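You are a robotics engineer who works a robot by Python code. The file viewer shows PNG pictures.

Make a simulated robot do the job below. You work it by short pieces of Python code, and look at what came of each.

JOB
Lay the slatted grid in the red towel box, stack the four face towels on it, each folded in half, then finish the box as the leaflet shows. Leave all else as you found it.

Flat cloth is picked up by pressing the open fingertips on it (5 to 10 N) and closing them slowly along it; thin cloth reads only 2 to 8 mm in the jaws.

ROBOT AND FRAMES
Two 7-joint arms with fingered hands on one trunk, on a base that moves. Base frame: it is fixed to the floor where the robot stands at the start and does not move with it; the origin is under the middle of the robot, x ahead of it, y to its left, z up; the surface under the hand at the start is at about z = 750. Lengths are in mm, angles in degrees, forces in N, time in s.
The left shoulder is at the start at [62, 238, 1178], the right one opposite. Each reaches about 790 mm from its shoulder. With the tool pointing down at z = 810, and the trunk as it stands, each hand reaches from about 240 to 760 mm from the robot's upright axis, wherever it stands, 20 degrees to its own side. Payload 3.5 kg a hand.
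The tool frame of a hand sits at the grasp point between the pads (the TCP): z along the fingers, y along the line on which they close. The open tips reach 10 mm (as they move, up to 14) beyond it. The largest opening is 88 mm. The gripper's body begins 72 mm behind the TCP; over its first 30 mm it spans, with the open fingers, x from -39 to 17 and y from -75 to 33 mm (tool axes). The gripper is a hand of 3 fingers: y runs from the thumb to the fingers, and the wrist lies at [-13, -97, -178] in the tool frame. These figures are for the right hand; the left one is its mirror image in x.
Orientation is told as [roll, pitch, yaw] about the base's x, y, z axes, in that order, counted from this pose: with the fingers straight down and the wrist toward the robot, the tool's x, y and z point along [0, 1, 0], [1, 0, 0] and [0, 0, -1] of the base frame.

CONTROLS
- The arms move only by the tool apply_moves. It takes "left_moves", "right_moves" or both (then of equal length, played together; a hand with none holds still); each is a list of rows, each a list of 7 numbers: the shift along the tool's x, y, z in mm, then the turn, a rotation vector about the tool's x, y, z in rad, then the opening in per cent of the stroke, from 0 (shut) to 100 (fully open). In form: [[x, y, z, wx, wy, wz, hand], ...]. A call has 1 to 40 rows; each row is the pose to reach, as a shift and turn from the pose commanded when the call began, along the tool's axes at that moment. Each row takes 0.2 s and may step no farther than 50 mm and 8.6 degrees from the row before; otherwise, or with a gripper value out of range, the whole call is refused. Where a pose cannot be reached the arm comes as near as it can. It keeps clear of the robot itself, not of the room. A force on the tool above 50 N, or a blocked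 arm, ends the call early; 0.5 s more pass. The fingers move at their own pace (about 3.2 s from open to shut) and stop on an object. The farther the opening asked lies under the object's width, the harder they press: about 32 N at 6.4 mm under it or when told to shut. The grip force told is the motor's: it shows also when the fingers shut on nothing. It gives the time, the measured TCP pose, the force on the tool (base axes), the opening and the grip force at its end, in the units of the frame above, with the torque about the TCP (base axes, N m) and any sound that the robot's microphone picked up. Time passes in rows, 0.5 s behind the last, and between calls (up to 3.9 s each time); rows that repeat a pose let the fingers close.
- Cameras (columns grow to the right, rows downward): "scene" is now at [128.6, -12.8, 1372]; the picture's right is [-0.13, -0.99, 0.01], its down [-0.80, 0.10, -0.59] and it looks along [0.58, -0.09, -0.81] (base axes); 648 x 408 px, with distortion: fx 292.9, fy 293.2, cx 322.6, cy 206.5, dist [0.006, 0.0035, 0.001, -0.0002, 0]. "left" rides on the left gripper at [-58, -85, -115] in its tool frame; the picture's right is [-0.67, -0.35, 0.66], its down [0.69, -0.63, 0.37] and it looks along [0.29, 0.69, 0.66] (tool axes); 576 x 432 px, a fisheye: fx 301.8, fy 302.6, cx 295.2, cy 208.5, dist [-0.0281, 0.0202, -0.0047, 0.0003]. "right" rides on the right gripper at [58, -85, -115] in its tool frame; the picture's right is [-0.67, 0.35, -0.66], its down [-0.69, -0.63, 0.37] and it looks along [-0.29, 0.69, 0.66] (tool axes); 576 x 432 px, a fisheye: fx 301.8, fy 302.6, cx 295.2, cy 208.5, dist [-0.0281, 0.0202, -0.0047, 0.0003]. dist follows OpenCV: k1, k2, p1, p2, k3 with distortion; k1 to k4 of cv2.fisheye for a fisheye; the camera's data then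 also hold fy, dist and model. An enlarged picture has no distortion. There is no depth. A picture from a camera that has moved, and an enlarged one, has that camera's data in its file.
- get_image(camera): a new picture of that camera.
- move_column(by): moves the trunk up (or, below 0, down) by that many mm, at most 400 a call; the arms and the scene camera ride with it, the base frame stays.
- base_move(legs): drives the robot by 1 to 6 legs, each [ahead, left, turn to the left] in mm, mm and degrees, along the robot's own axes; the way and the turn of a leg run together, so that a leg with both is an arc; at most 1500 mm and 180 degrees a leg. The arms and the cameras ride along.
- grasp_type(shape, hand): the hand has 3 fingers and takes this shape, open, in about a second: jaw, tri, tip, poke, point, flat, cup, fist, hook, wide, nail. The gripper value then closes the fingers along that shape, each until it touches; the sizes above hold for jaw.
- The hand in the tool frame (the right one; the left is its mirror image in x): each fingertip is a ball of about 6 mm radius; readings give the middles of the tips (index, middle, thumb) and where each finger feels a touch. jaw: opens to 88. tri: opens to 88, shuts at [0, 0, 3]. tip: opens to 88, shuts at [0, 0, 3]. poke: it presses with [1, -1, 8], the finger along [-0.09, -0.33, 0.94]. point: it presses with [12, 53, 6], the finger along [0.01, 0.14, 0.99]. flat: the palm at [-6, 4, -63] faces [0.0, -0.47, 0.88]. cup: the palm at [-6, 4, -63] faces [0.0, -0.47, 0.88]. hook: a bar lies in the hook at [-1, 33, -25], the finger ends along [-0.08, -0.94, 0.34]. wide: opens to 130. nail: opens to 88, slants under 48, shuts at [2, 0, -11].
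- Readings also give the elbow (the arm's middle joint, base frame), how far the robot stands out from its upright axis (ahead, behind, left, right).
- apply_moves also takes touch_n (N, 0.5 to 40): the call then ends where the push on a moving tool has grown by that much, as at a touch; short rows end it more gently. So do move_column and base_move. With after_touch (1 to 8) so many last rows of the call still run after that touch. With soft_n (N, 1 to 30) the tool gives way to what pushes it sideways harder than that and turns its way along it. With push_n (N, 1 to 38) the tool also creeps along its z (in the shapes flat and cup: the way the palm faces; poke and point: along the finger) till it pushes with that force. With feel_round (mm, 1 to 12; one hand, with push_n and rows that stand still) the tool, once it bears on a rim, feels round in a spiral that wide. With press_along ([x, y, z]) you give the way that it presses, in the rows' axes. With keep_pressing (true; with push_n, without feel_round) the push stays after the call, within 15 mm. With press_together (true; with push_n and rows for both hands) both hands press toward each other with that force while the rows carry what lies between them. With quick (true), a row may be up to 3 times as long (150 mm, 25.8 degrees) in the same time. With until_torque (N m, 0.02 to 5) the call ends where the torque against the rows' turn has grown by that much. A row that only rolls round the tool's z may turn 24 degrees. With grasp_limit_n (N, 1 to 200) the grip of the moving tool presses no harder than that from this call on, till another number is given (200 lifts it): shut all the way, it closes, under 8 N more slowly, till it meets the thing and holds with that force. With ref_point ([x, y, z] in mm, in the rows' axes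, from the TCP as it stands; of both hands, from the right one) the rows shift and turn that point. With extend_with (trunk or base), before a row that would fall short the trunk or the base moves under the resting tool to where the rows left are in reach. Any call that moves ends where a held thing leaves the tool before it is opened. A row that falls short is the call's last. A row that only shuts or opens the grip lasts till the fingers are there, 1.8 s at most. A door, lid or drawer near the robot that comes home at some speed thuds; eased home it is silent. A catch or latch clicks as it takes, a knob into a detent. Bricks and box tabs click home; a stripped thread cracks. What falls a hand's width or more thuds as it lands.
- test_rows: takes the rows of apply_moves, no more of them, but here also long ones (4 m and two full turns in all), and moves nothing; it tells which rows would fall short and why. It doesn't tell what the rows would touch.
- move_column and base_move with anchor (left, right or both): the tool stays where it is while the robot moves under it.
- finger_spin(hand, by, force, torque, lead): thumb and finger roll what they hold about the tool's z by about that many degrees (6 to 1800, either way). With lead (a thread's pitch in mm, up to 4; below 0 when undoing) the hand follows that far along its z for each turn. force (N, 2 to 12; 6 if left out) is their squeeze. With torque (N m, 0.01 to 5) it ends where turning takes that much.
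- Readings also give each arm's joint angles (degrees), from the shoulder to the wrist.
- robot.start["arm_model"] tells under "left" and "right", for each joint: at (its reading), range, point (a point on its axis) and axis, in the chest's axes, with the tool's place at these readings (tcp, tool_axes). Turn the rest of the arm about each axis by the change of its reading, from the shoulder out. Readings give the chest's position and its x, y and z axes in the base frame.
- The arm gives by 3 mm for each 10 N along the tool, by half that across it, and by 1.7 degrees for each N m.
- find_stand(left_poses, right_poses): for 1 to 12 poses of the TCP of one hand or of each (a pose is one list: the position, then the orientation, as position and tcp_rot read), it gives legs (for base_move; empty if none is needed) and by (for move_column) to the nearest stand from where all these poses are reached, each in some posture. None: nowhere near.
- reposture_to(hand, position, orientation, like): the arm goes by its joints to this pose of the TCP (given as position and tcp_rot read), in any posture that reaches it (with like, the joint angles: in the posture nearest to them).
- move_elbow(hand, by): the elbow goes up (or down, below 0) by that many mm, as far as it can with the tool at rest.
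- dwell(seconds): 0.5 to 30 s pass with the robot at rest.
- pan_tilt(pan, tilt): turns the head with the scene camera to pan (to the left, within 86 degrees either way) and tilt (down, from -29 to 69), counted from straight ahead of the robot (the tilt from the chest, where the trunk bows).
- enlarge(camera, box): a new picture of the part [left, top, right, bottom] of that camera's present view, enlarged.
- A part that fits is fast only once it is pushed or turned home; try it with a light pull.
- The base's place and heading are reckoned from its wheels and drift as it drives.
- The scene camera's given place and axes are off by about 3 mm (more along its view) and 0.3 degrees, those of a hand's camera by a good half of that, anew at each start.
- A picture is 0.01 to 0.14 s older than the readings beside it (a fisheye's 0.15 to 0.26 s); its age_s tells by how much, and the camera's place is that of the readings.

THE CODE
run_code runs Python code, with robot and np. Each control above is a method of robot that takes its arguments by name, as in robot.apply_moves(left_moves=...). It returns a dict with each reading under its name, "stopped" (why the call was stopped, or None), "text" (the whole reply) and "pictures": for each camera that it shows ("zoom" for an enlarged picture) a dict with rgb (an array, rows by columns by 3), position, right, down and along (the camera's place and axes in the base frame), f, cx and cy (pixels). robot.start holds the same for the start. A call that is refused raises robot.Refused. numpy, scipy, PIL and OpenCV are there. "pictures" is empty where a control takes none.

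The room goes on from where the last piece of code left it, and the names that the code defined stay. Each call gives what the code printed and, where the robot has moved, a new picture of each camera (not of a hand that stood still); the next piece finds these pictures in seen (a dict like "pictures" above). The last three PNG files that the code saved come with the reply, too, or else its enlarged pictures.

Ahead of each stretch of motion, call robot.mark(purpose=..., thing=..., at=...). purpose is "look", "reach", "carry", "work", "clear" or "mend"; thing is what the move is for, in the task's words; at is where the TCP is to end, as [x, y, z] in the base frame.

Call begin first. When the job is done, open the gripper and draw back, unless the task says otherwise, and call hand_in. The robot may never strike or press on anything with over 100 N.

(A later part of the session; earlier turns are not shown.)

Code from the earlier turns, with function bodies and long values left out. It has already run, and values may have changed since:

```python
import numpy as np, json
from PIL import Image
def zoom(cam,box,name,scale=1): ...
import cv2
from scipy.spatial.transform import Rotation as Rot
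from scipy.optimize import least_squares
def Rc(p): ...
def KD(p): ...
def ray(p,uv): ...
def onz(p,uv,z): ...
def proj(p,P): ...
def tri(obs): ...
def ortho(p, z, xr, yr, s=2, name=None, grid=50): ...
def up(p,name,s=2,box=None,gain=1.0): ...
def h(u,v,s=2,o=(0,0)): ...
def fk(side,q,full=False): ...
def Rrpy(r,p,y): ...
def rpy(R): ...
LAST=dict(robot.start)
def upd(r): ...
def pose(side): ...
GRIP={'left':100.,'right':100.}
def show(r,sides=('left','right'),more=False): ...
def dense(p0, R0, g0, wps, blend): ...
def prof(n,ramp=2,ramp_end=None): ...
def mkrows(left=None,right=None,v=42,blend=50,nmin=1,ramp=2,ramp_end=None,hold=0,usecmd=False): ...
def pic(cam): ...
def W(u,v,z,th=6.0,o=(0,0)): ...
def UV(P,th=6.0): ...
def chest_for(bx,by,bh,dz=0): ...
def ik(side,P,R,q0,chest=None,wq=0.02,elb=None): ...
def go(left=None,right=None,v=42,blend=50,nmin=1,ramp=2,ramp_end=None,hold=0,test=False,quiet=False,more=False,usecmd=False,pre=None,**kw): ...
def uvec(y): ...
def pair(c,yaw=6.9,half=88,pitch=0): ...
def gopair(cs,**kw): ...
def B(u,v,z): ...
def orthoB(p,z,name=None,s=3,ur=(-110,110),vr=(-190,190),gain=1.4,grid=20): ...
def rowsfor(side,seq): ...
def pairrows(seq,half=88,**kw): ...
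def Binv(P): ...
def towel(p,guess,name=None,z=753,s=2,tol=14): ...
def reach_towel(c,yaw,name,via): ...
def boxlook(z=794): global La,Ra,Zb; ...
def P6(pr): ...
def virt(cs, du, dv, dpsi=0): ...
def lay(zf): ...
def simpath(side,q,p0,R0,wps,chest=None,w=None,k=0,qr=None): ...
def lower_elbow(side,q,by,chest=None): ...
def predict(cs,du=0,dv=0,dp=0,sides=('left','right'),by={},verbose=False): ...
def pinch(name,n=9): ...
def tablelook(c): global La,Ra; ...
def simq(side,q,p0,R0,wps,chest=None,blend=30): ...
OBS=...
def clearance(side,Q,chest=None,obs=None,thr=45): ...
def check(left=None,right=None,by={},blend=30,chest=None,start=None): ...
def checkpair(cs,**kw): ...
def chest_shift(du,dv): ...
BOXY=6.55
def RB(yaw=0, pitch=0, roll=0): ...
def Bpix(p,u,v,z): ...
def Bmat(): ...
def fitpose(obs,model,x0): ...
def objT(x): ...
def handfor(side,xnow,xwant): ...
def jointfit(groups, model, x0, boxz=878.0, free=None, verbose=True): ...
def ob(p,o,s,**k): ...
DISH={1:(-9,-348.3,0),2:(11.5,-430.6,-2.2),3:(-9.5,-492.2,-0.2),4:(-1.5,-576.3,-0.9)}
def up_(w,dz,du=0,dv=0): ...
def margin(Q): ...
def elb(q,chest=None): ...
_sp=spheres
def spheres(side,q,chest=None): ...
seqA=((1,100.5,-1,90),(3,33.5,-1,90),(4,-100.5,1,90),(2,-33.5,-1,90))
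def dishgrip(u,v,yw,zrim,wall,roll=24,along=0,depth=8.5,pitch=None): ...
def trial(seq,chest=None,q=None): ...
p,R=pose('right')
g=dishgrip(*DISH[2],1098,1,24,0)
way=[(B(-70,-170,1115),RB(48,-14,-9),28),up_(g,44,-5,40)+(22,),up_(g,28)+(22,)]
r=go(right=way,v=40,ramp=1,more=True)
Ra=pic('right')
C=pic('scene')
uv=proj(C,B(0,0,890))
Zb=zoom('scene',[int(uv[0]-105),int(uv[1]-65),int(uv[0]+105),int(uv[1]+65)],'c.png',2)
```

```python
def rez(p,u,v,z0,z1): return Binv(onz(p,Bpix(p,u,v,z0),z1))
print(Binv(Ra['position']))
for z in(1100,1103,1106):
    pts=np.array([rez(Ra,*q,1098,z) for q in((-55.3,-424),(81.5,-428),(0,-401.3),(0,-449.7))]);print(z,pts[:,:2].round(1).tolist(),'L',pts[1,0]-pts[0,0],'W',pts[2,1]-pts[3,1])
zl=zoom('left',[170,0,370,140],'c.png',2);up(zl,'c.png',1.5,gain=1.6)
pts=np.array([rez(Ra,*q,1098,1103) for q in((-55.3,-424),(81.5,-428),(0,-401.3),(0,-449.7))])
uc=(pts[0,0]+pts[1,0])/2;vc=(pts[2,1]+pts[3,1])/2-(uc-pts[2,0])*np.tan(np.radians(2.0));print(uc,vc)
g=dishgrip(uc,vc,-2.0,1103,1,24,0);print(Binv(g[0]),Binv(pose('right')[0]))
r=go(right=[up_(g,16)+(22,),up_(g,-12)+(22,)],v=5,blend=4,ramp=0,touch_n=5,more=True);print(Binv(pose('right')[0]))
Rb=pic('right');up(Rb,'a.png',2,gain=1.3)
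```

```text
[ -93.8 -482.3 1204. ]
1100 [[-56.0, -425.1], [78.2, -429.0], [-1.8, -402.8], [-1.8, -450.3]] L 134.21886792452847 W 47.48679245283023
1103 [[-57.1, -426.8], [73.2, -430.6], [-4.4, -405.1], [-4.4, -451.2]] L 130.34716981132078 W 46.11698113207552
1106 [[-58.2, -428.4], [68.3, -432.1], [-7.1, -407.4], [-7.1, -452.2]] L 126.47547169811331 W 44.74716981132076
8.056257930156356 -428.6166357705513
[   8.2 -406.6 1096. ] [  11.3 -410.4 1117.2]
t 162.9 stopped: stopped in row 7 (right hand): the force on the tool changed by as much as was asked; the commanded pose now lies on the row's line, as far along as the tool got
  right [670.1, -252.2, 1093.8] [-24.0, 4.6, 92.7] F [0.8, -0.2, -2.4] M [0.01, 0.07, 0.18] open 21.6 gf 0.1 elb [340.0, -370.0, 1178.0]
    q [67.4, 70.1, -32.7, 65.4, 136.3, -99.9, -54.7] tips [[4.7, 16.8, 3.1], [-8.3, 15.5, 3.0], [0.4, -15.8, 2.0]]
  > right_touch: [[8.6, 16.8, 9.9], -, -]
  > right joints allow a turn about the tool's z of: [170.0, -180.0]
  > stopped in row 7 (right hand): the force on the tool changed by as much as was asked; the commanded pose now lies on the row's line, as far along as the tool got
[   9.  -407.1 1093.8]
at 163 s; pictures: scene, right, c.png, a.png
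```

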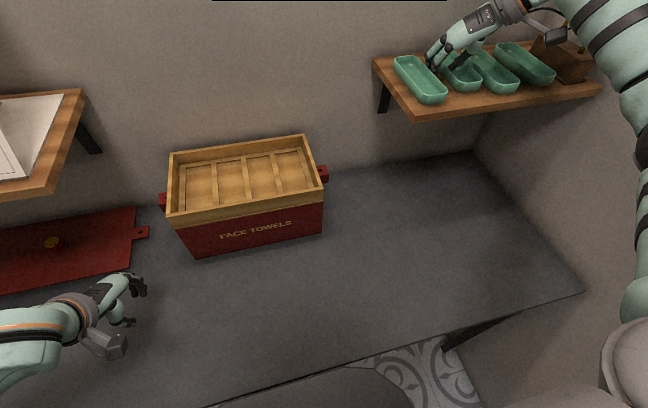

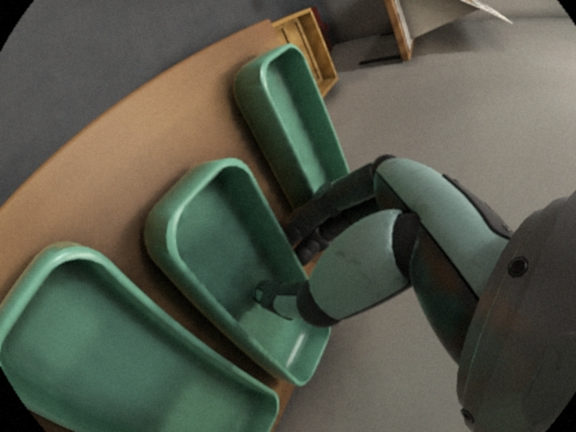

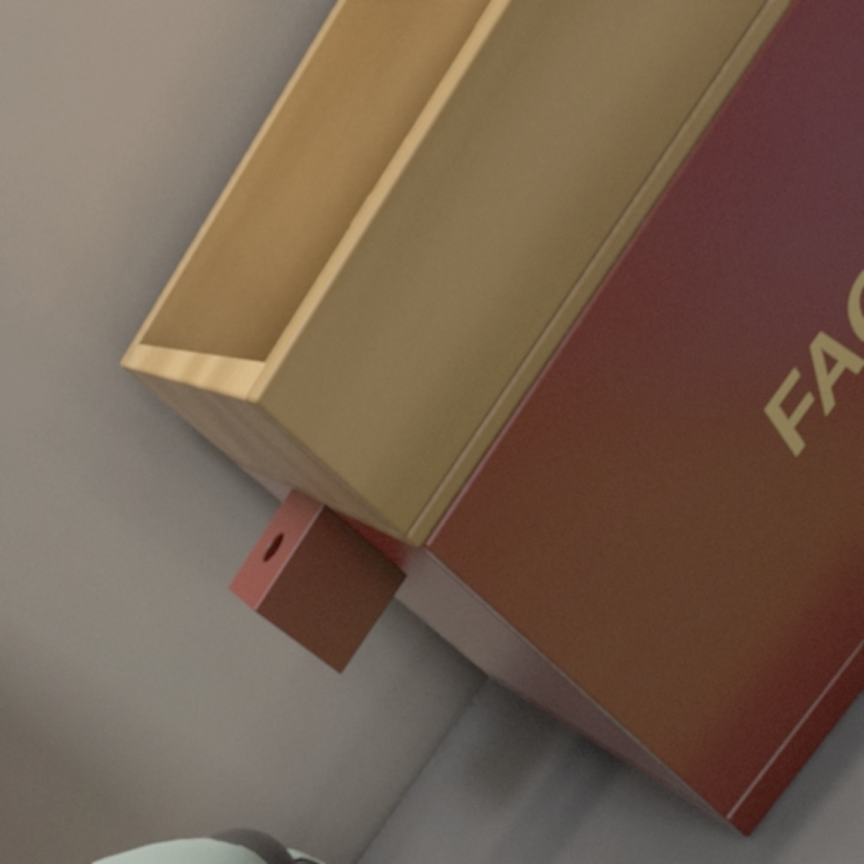

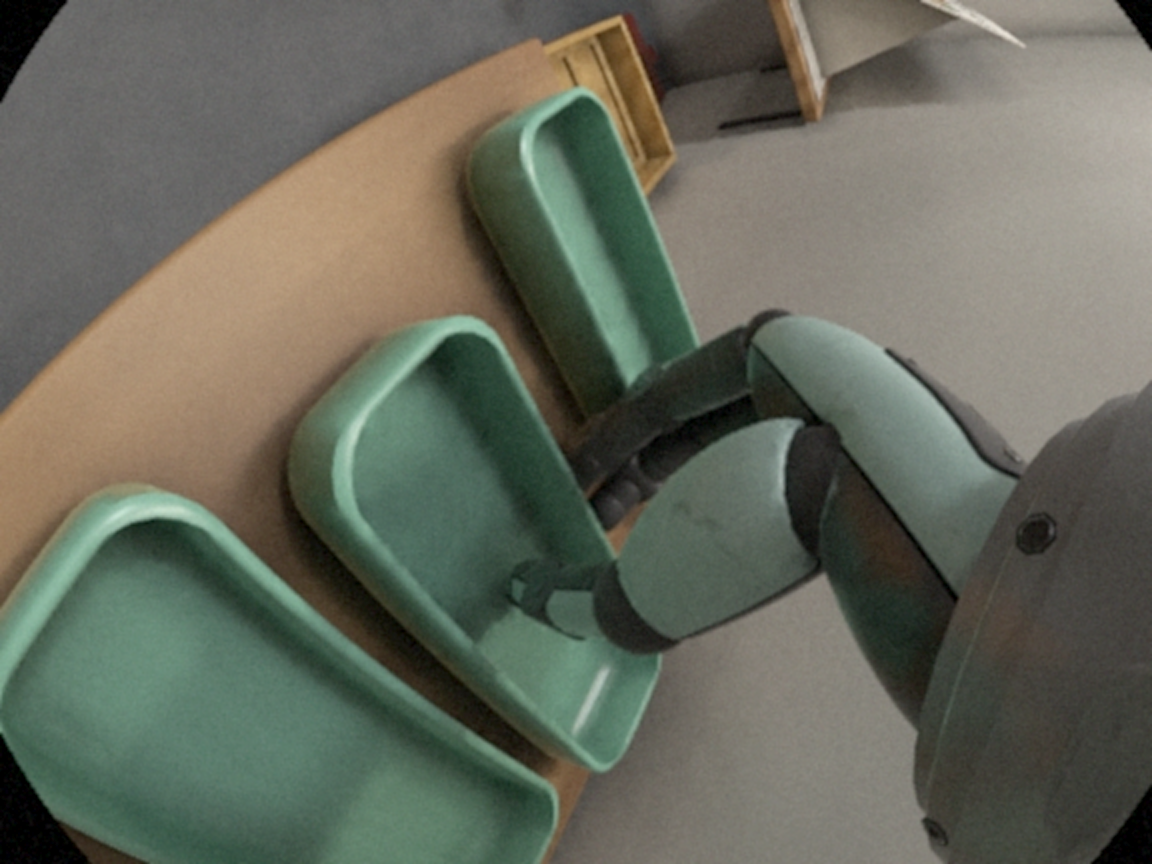

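```python
p,R=pose('right');print((p+R@np.array([8.6,16.8,9.9]))[2])
seq=[(p+[0,0,2.5],R,16),(p+[0,0,2.5],R,9),(p+[0,0,2.5],R,0),(p+[0,0,2.5],R,0)]
r=upd(robot.apply_moves(right_moves=rowsfor('right',seq),grasp_limit_n=20));GRIP['right']=0;show(r,['right'],True)
Rg=pic('right');Tgrip=pose('right')
robot.mark(purpose='carry',thing='first green dish',at=list(B(0,-77,898)))
if 'right_touch' in r['text']:
    p,R=pose('right')
    r=go(right=[(p+[0,0,14],)],v=6,ramp=1,hold=1,more=True)
Rh=pic('right')
Image.fromarray(cv2.resize(cv2.addWeighted(Rg['rgb'],0.5,Rh['rgb'],0.5,0),None,fx=2,fy=2)).point(lambda x:255*(x/255)**0.75).save('b.png')
```

```text
1079.9510223298214
t 165.5 stopped: None
  right [669.5, -251.3, 1096.0] [-24.0, 4.6, 92.7] F [0.0, -1.7, -2.0] M [0.43, -0.14, 0.14] open 0.8 gf 20.0 elb [340.0, -370.0, 1179.0]
    q [67.7, 70.2, -32.8, 65.6, 136.5, -100.1, -54.3] tips [[6.5, 5.8, 1.8], [-10.8, 4.3, 1.8], [0.4, -4.8, 1.7]]
  > right_touch: [[5.7, 1.5, 2.2], [-11.3, 0.7, 1.7], [0.0, -2.3, 1.6]]
  > right joints allow a turn about the tool's z of: [170.0, -180.0]
t 166.6 stopped: None
  right [669.7, -250.9, 1110.0] [-24.0, 4.6, 92.7] F [-1.4, 1.8, -3.7] M [-0.11, -0.27, -0.03] open 0.8 gf 20.6 elb [343.0, -368.0, 1186.0]
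    q [69.8, 70.2, -33.1, 64.6, 137.4, -102.0, -53.0] tips [[3.3, 5.5, 1.3], [-10.8, 4.3, 1.8], [0.4, -4.8, 1.7]]
  > right_touch: [[4.8, 1.7, 3.2], [-11.5, -0.7, 2.2], [-0.6, -2.7, 2.7]]
  > right joints allow a turn about the tool's z of: [170.0, -180.0]
at 167 s; pictures: scene, right, b.png
```

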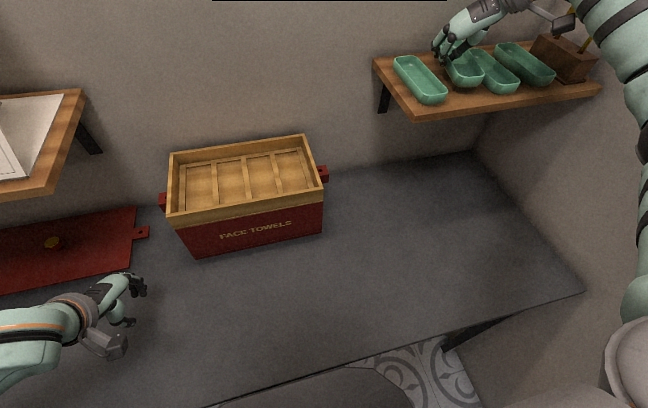

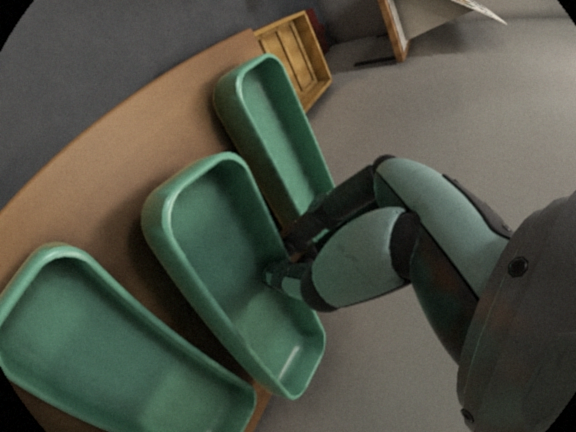

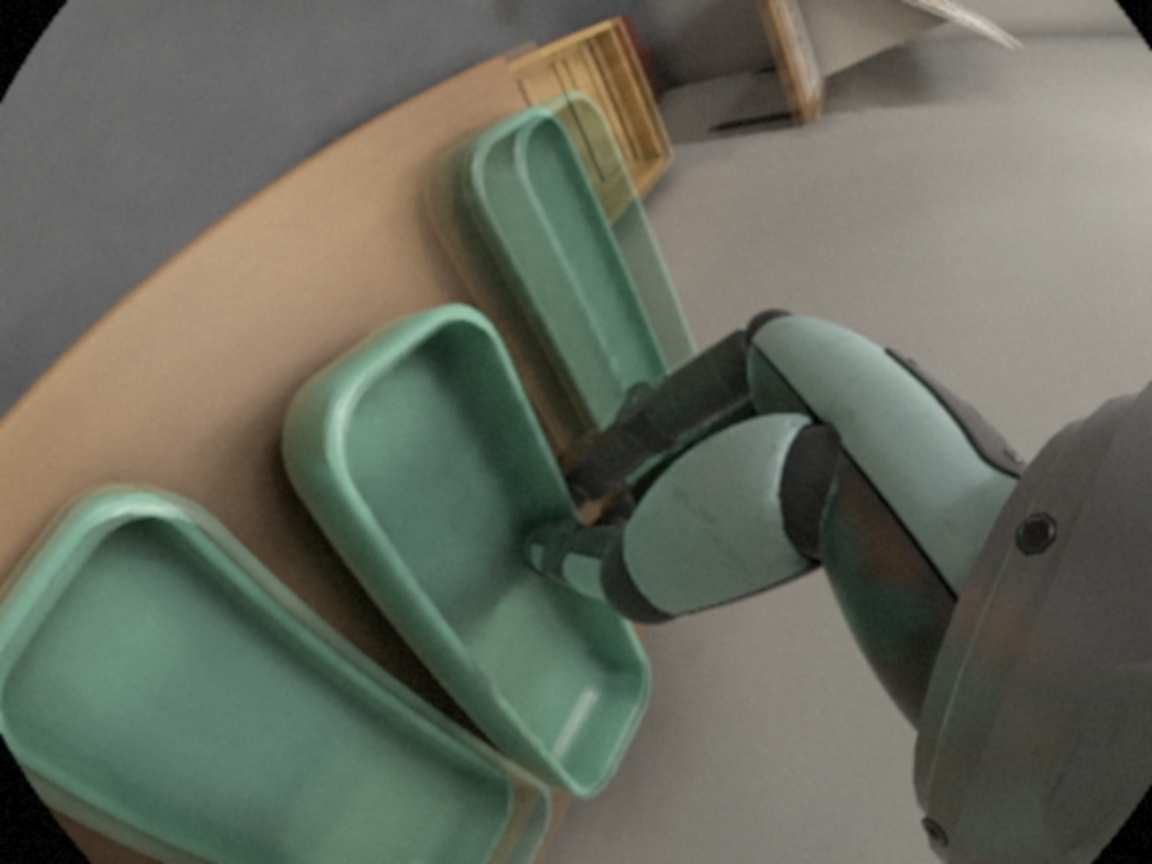

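```python
import inspect
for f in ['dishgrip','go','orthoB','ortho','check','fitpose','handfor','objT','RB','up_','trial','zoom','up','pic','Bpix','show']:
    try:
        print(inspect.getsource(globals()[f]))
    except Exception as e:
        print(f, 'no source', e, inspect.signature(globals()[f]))
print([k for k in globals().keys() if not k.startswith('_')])
ps=pic('scene'); pr=pic('right')
up(ps,'s.png',2); up(pr,'r.png',2)
```

```text
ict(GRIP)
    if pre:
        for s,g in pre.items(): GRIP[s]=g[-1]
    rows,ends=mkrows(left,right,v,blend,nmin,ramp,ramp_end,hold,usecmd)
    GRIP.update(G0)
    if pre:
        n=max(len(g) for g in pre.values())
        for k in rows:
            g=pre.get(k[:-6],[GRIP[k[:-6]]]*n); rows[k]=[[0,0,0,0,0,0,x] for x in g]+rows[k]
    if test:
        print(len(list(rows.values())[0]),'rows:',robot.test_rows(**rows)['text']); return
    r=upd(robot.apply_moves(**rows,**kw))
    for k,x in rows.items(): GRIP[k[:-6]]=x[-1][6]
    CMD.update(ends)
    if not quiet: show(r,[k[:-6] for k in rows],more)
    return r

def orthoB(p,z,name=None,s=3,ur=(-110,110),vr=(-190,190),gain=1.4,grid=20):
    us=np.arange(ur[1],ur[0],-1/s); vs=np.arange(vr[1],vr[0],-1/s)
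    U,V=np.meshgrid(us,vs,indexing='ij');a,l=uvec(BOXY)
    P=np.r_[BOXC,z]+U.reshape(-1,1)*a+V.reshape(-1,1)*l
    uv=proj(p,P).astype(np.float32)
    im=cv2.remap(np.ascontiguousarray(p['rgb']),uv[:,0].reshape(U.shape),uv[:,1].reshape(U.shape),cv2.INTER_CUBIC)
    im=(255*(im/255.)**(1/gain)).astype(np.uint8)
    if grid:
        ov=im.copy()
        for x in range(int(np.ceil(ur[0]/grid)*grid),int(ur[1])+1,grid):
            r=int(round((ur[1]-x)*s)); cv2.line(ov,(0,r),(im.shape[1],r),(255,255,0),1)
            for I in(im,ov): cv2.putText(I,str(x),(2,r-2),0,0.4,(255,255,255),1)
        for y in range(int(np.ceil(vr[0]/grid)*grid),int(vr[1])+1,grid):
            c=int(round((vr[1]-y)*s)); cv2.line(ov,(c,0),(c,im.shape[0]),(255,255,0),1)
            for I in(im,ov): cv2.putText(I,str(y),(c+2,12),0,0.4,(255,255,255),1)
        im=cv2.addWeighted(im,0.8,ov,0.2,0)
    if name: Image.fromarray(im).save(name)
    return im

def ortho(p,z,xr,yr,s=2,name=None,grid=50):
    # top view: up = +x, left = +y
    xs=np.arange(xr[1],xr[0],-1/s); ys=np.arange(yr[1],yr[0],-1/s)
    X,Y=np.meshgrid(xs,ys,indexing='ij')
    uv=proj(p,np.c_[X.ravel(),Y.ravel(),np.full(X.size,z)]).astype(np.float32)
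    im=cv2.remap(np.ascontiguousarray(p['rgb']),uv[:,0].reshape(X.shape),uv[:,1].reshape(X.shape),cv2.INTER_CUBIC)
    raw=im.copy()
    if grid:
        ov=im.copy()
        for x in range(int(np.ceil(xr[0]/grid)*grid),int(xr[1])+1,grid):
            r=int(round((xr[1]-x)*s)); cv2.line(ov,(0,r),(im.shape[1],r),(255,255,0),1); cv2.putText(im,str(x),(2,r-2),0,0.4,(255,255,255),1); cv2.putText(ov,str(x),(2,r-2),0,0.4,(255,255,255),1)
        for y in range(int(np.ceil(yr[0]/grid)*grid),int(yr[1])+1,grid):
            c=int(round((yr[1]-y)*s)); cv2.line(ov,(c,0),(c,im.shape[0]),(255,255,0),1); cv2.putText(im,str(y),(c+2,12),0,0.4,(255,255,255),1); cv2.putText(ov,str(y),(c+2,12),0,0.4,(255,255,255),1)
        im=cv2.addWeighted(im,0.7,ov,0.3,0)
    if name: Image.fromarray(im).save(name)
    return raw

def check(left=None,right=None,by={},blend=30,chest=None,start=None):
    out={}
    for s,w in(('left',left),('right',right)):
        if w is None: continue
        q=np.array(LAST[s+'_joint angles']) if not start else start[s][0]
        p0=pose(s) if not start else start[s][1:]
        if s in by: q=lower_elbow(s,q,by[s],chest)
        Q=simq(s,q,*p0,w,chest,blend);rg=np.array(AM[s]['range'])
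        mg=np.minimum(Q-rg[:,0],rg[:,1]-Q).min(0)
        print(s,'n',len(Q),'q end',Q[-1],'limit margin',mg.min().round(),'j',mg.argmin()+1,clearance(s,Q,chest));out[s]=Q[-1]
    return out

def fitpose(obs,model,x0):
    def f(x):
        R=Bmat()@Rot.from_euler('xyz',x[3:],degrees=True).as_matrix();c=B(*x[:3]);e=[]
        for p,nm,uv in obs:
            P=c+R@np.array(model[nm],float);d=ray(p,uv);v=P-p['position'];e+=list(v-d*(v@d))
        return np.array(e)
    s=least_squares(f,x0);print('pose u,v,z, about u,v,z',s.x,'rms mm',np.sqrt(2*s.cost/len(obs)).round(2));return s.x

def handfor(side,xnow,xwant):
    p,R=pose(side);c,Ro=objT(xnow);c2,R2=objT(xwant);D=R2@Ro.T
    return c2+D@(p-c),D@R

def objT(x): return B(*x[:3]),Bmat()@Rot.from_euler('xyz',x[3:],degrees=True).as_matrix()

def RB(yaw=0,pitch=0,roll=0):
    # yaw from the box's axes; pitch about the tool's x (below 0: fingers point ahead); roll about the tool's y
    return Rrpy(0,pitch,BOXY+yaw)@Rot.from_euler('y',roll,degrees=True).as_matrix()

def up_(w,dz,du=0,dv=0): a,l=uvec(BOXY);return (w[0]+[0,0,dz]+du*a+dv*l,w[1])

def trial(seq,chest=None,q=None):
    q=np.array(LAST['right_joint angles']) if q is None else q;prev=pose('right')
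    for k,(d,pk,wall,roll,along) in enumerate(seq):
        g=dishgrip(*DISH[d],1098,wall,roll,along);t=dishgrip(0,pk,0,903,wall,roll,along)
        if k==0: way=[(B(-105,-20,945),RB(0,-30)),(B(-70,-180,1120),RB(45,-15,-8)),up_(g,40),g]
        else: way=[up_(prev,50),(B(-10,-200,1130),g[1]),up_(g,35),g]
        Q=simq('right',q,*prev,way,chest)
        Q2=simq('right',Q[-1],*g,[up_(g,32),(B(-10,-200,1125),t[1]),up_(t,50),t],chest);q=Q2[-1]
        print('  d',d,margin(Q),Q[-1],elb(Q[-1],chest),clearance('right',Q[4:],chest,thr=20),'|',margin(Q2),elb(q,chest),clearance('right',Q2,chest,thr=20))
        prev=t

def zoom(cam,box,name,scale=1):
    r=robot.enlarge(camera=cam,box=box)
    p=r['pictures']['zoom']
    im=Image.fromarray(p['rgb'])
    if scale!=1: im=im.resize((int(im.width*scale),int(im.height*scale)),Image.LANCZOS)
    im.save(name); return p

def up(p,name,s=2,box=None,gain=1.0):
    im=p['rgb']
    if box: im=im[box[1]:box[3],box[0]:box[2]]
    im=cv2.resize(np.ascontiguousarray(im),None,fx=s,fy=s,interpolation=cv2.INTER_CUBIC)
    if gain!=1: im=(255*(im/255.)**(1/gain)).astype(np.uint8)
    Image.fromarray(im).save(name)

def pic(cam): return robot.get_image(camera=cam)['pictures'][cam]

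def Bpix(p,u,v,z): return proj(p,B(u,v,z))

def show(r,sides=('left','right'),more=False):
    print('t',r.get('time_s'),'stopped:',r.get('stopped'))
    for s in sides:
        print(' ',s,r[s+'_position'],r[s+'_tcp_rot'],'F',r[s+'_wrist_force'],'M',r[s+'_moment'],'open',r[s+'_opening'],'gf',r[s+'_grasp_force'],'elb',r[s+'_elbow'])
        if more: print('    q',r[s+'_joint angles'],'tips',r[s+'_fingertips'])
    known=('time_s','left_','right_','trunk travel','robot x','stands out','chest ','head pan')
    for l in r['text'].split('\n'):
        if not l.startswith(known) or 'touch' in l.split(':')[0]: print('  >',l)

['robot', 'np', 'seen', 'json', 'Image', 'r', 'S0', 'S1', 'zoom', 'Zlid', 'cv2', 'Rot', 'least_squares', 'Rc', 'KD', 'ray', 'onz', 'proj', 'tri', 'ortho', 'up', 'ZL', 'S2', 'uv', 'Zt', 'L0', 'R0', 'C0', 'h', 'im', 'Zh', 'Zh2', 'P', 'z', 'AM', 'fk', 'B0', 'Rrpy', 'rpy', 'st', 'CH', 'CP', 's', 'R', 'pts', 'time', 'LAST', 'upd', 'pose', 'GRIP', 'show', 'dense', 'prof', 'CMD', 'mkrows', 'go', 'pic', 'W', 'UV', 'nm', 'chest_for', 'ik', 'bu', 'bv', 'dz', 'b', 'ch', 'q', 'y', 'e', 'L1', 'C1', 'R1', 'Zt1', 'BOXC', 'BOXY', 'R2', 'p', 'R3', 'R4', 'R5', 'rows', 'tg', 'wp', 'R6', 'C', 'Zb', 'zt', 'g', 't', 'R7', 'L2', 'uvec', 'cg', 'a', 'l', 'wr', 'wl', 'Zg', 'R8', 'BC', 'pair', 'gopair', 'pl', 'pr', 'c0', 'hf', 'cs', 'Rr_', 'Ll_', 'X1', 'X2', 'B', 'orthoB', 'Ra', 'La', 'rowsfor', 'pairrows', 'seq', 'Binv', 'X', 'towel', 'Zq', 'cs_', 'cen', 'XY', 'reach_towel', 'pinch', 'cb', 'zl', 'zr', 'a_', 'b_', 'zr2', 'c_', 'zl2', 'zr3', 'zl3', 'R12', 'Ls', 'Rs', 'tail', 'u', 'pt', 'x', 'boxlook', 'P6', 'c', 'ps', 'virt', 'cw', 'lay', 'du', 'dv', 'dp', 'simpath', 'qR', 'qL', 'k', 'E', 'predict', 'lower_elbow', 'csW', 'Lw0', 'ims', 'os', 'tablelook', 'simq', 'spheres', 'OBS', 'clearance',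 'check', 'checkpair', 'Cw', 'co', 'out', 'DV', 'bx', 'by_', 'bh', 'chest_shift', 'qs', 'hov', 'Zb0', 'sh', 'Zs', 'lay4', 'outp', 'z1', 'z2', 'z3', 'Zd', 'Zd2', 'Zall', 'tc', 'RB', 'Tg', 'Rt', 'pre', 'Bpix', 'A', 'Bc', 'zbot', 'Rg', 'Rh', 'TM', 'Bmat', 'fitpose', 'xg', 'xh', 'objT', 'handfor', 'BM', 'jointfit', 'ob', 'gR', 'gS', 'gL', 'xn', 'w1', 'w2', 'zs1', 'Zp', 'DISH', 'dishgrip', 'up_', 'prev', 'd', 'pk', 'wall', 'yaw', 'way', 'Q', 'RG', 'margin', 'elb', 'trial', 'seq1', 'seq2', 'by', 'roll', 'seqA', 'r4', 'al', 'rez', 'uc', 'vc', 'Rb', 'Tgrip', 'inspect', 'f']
at 167 s; pictures: s.png, r.png
```

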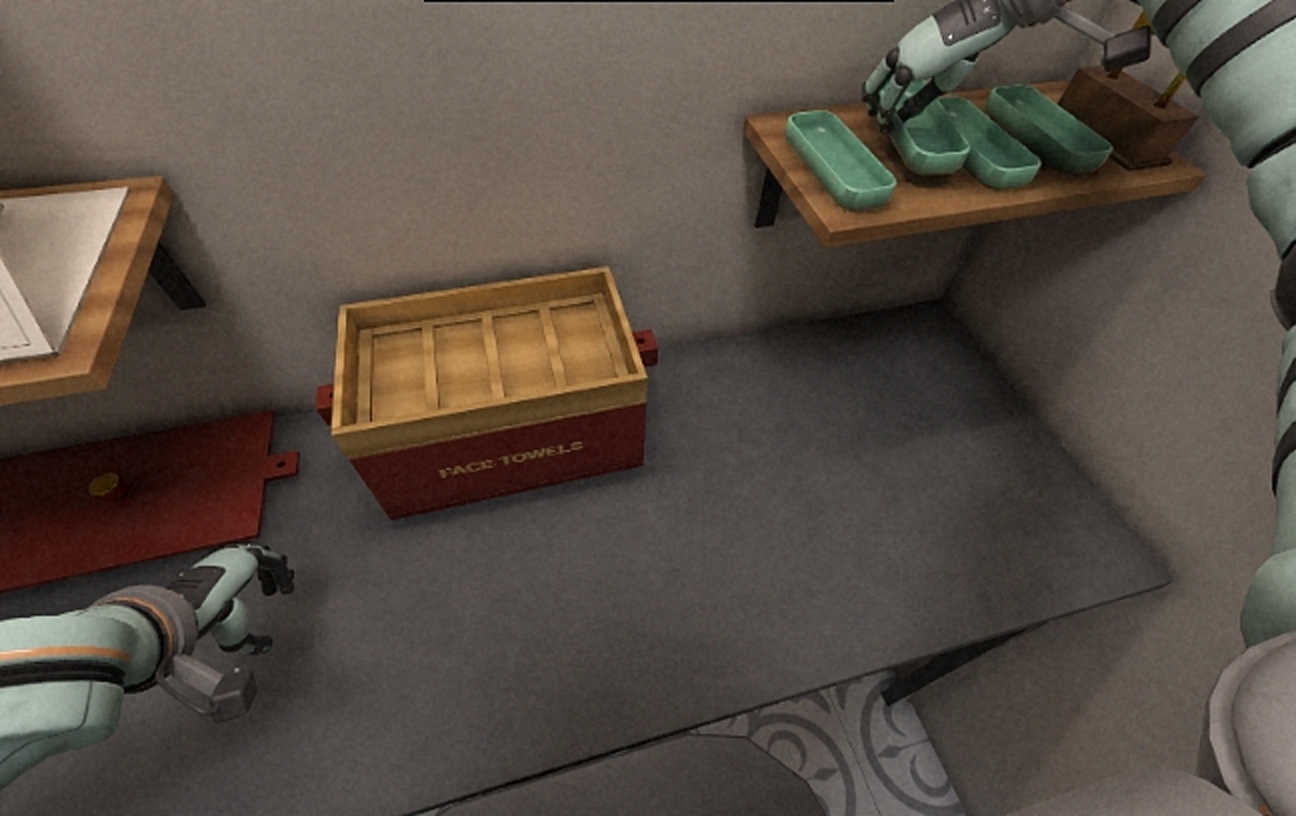

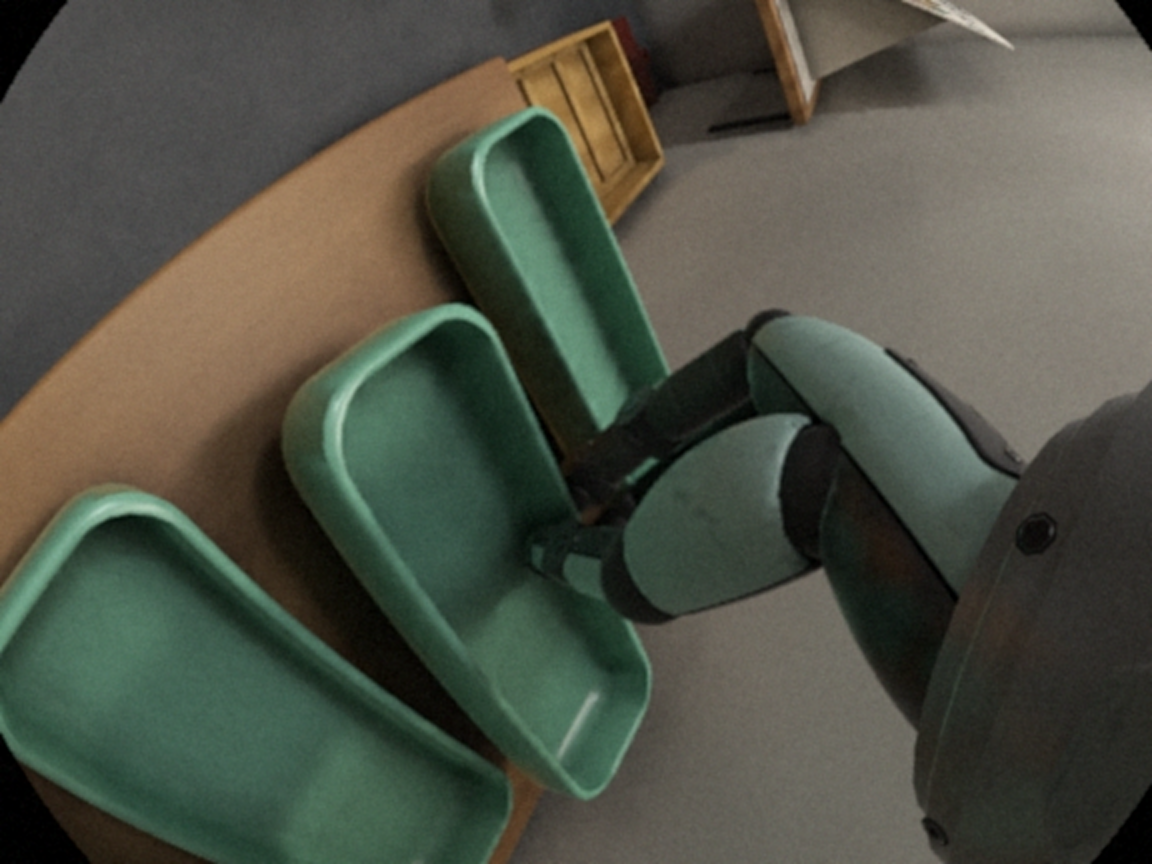

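```python
print(DISH, Binv(pose('right')[0]), Tgrip)
orthoB(pr,1115.5,'o1.png',s=5,ur=(-95,85),vr=(-520,-320),grid=10)
zs=zoom('scene',[400,20,520,120],'z.png')
orthoB(zs,1115.5,'o2.png',s=5,ur=(-95,85),vr=(-520,-320),grid=10)
```

```text
(left=None, right=None, v=42, blend=50, nmin=1, ramp=2, ramp_end=None, hold=0, test=False, quiet=False, more=False, usecmd=False, pre=None, **kw)
{1: (-9, -348.3, 0), 2: (11.5, -430.6, -2.2), 3: (-9.5, -492.2, -0.2), 4: (-1.5, -576.3, -0.9)} [   8.8 -405.7 1110. ] (array([ 669.5, -251.3, 1096. ]), array([[-0.9, -0. ,  0.4],
       [-0.1,  1. , -0.1],
       [-0.4, -0.1, -0.9]]))
at 167 s; pictures: o1.png, z.png, o2.png
```

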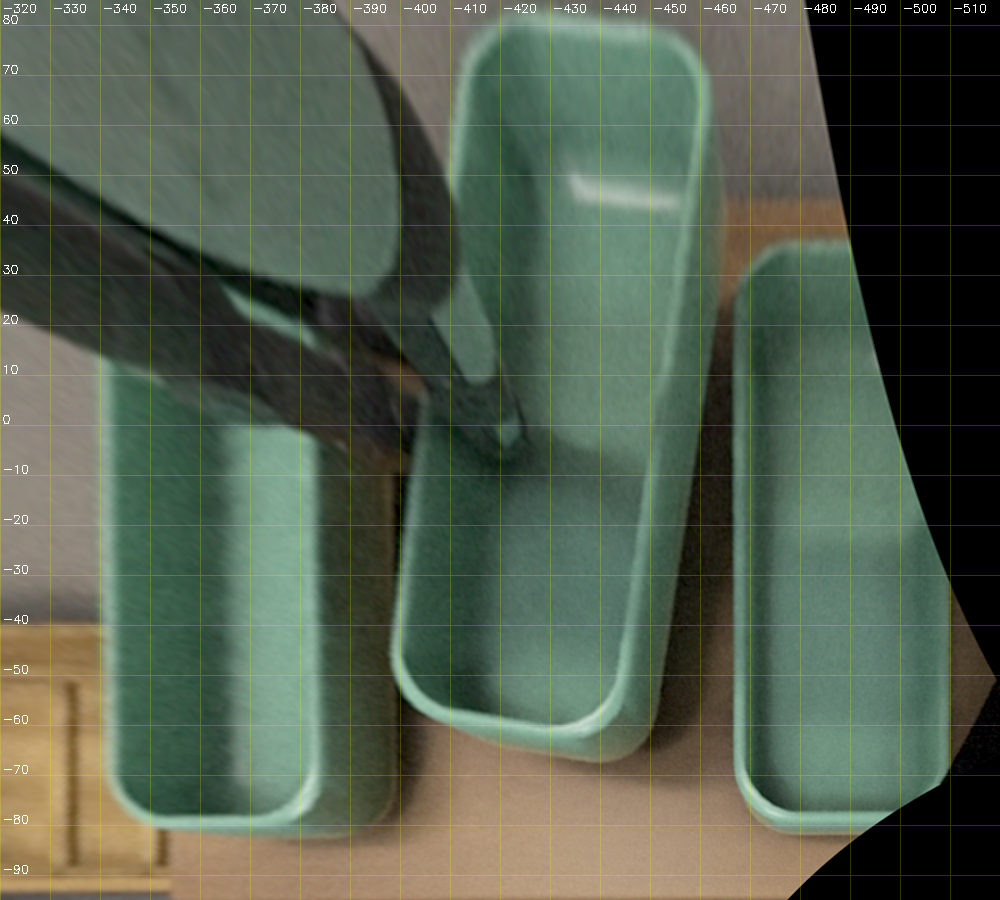

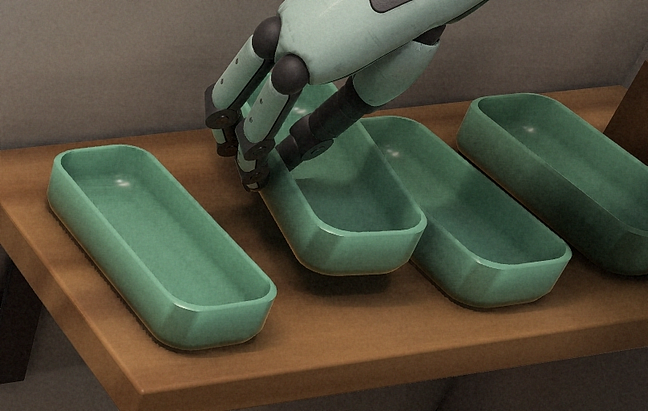

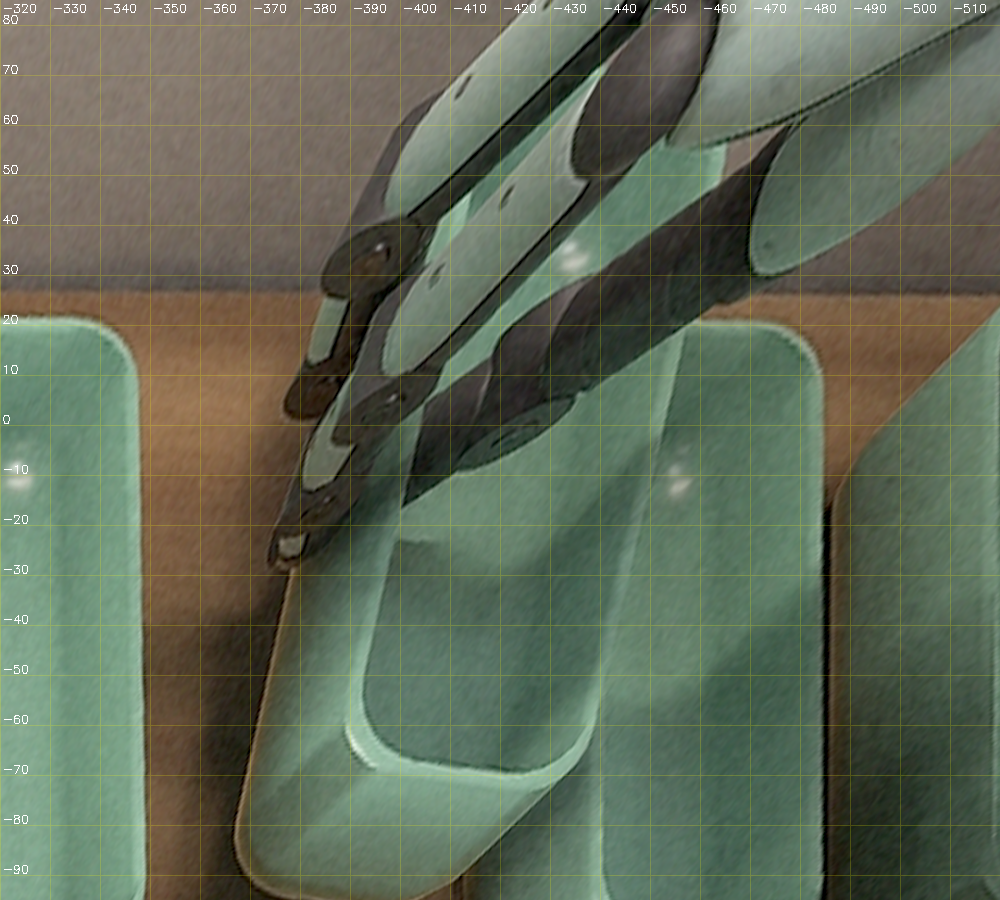

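```python
zr=zoom('right',[125,135,345,415],'zr.png')
print(zr['rgb'].shape, zs['rgb'].shape)
up(zr,'zr.png',2,gain=1.3); up(zs,'zs.png',3,box=[190,40,470,300],gain=1.3)
```

```text
(576, 576, 3) (411, 648, 3)
at 167 s; pictures: zr.png, zs.png
```

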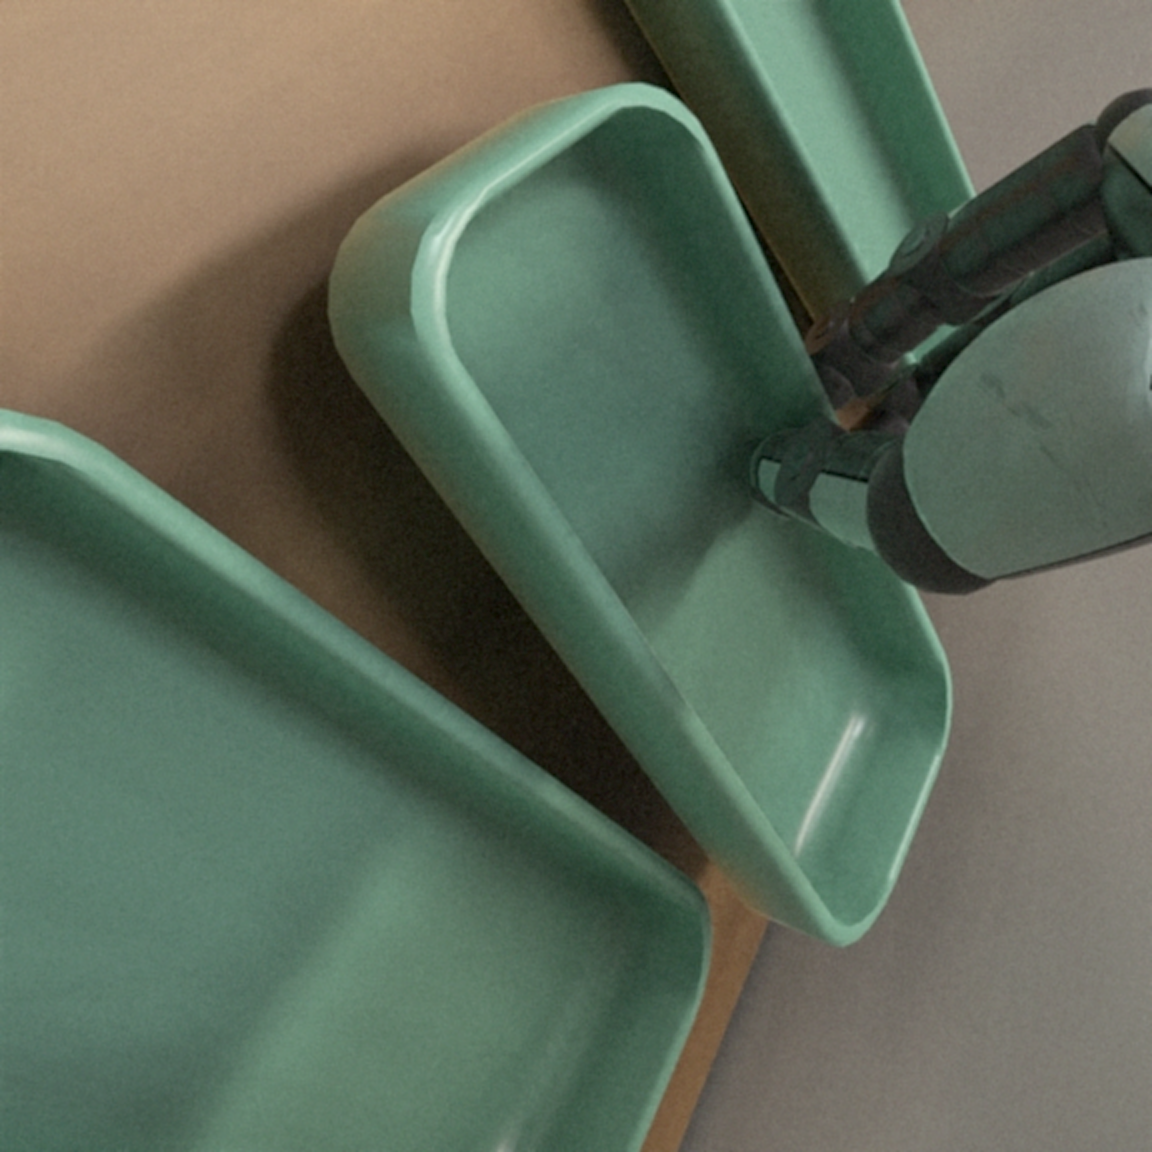

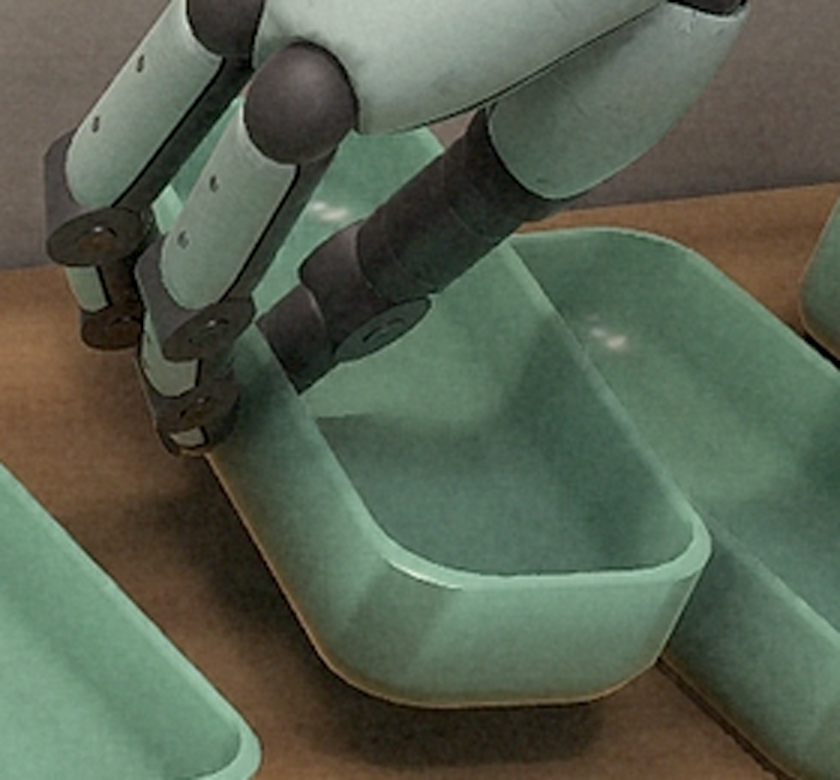

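```python
def rr(L,W,r,n=24):
    P=[]
    for cx,cy,a0 in((L/2-r,W/2-r,0),(-L/2+r,W/2-r,90),(-L/2+r,-W/2+r,180),(L/2-r,-W/2+r,270)):
        for t in np.radians(a0+np.linspace(0,90,n)): P.append((cx+r*np.cos(t),cy+r*np.sin(t),0))
    return np.array(P+[P[0]])
def sdrr(x,y,L,W,r):
    qx,qy=np.abs(x)-L/2+r,np.abs(y)-W/2+r
    return np.hypot(np.maximum(qx,0),np.maximum(qy,0))+np.minimum(np.maximum(qx,qy),0)-r
def rimfit(groups,x0,dims=(131.5,47,11.5),sd=(0.01,0.01,0.01),zprior=None):
    # groups: (pic,[uv],offset prior,sigma of offset)
    def f(x):
        c,R=objT(x[:6]);e=[]
        for i,(p,uvs,off,sg) in enumerate(groups):
            dt=x[9+3*i:12+3*i];o=R.T@(p['position']+Bmat()@dt-c)
            for uv in uvs:
                d=R.T@ray(p,uv);P=o-d*o[2]/d[2];e.append(sdrr(P[0],P[1],*x[6:9])/0.4)
            e+=list((dt-np.array(off))/sg)
        e+=list((x[6:9]-np.array(dims))/np.array(sd))
        if zprior: e.append((x[2]-zprior[0])/zprior[1])
        return np.array(e)
    s=least_squares(f,np.r_[x0,dims,np.concatenate([g[2] for g in groups])]);x=s.x
    cov=np.linalg.inv(s.jac.T@s.jac)
    print('pose',x[:6].round(2).tolist(),'sd',np.sqrt(np.diag(cov))[:6].round(2).tolist(),'dims',x[6:9].round(1).tolist(),'offs',x[9:].round(1).tolist(),'rms',(0.4*np.sqrt(np.mean(s.fun**2))).round(2));return x
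ptsR=[h(*v,2) for v in [(600,113),(540,155),(490,186),(445,225),(430,280),(437,340),(480,420),(560,535),(640,650),(740,795),(800,885),(843,935),(875,910),(900,850),(930,775),(946,710),(940,660),(920,610),(820,400),(770,285),(720,175),(690,122),(645,95)]]
ptsS=[np.array(h(*v,3))+[190,40] for v in [(280,390),(330,470),(370,535),(410,570),(460,583),(550,582),(630,578),(685,565),(702,535),(660,475),(590,365),(530,272),(432,140),(410,130)]]
x0=[9,-429,1115.5,0,0,-7]
xa=rimfit([(zr,ptsR,(0,0,0),0.01)],x0)
xb=rimfit([(zr,ptsR,(0,0,0),0.01),(zs,ptsS,(4,-2,0),2.5)],x0,sd=(2,1,2))
def drawrim(p,x,name,s=2,dims=(131.5,47,11.5),H=21,gain=1.3):
    im=cv2.resize(np.ascontiguousarray(p['rgb']),None,fx=s,fy=s,interpolation=cv2.INTER_CUBIC);im=(255*(im/255.)**(1/gain)).astype(np.uint8)
    c,R=objT(x[:6])
    for dz,col,dd in((0,(255,0,0),dims),(-H,(0,0,255),(dims[0]+2,dims[1]+2,dims[2]+1))):
        P=c+(rr(*dd)+[0,0,dz])@R.T;P=np.concatenate([np.linspace(P[i],P[i+1],6) for i in range(len(P)-1)])
        uv=(proj(p,P)+0.5)*s-0.5;cv2.polylines(im,[np.round(uv).astype(np.int32)],False,col,1)
    Image.fromarray(im).save(name)
drawrim(zr,xb,'a.png',2,xb[6:9]);drawrim(zs,xb,'b.png',2,xb[6:9])
```

```text
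pose [6.62, -429.72, 1116.56, -1.52, -2.4, -9.43] sd [0.32, 0.28, 0.44, 0.4, 0.3, 0.31] dims [131.5, 47.0, 11.5] offs [-0.0, -0.0, 0.0] rms 0.23
pose [4.26, -430.56, 1118.22, -2.24, -2.68, -9.66] sd [0.88, 0.37, 0.66, 0.29, 0.14, 0.15] dims [128.5, 46.9, 12.9] offs [-0.0, 0.0, -0.0, 4.6, -2.3, 4.2] rms 0.35
at 167 s; pictures: a.png, b.png
```

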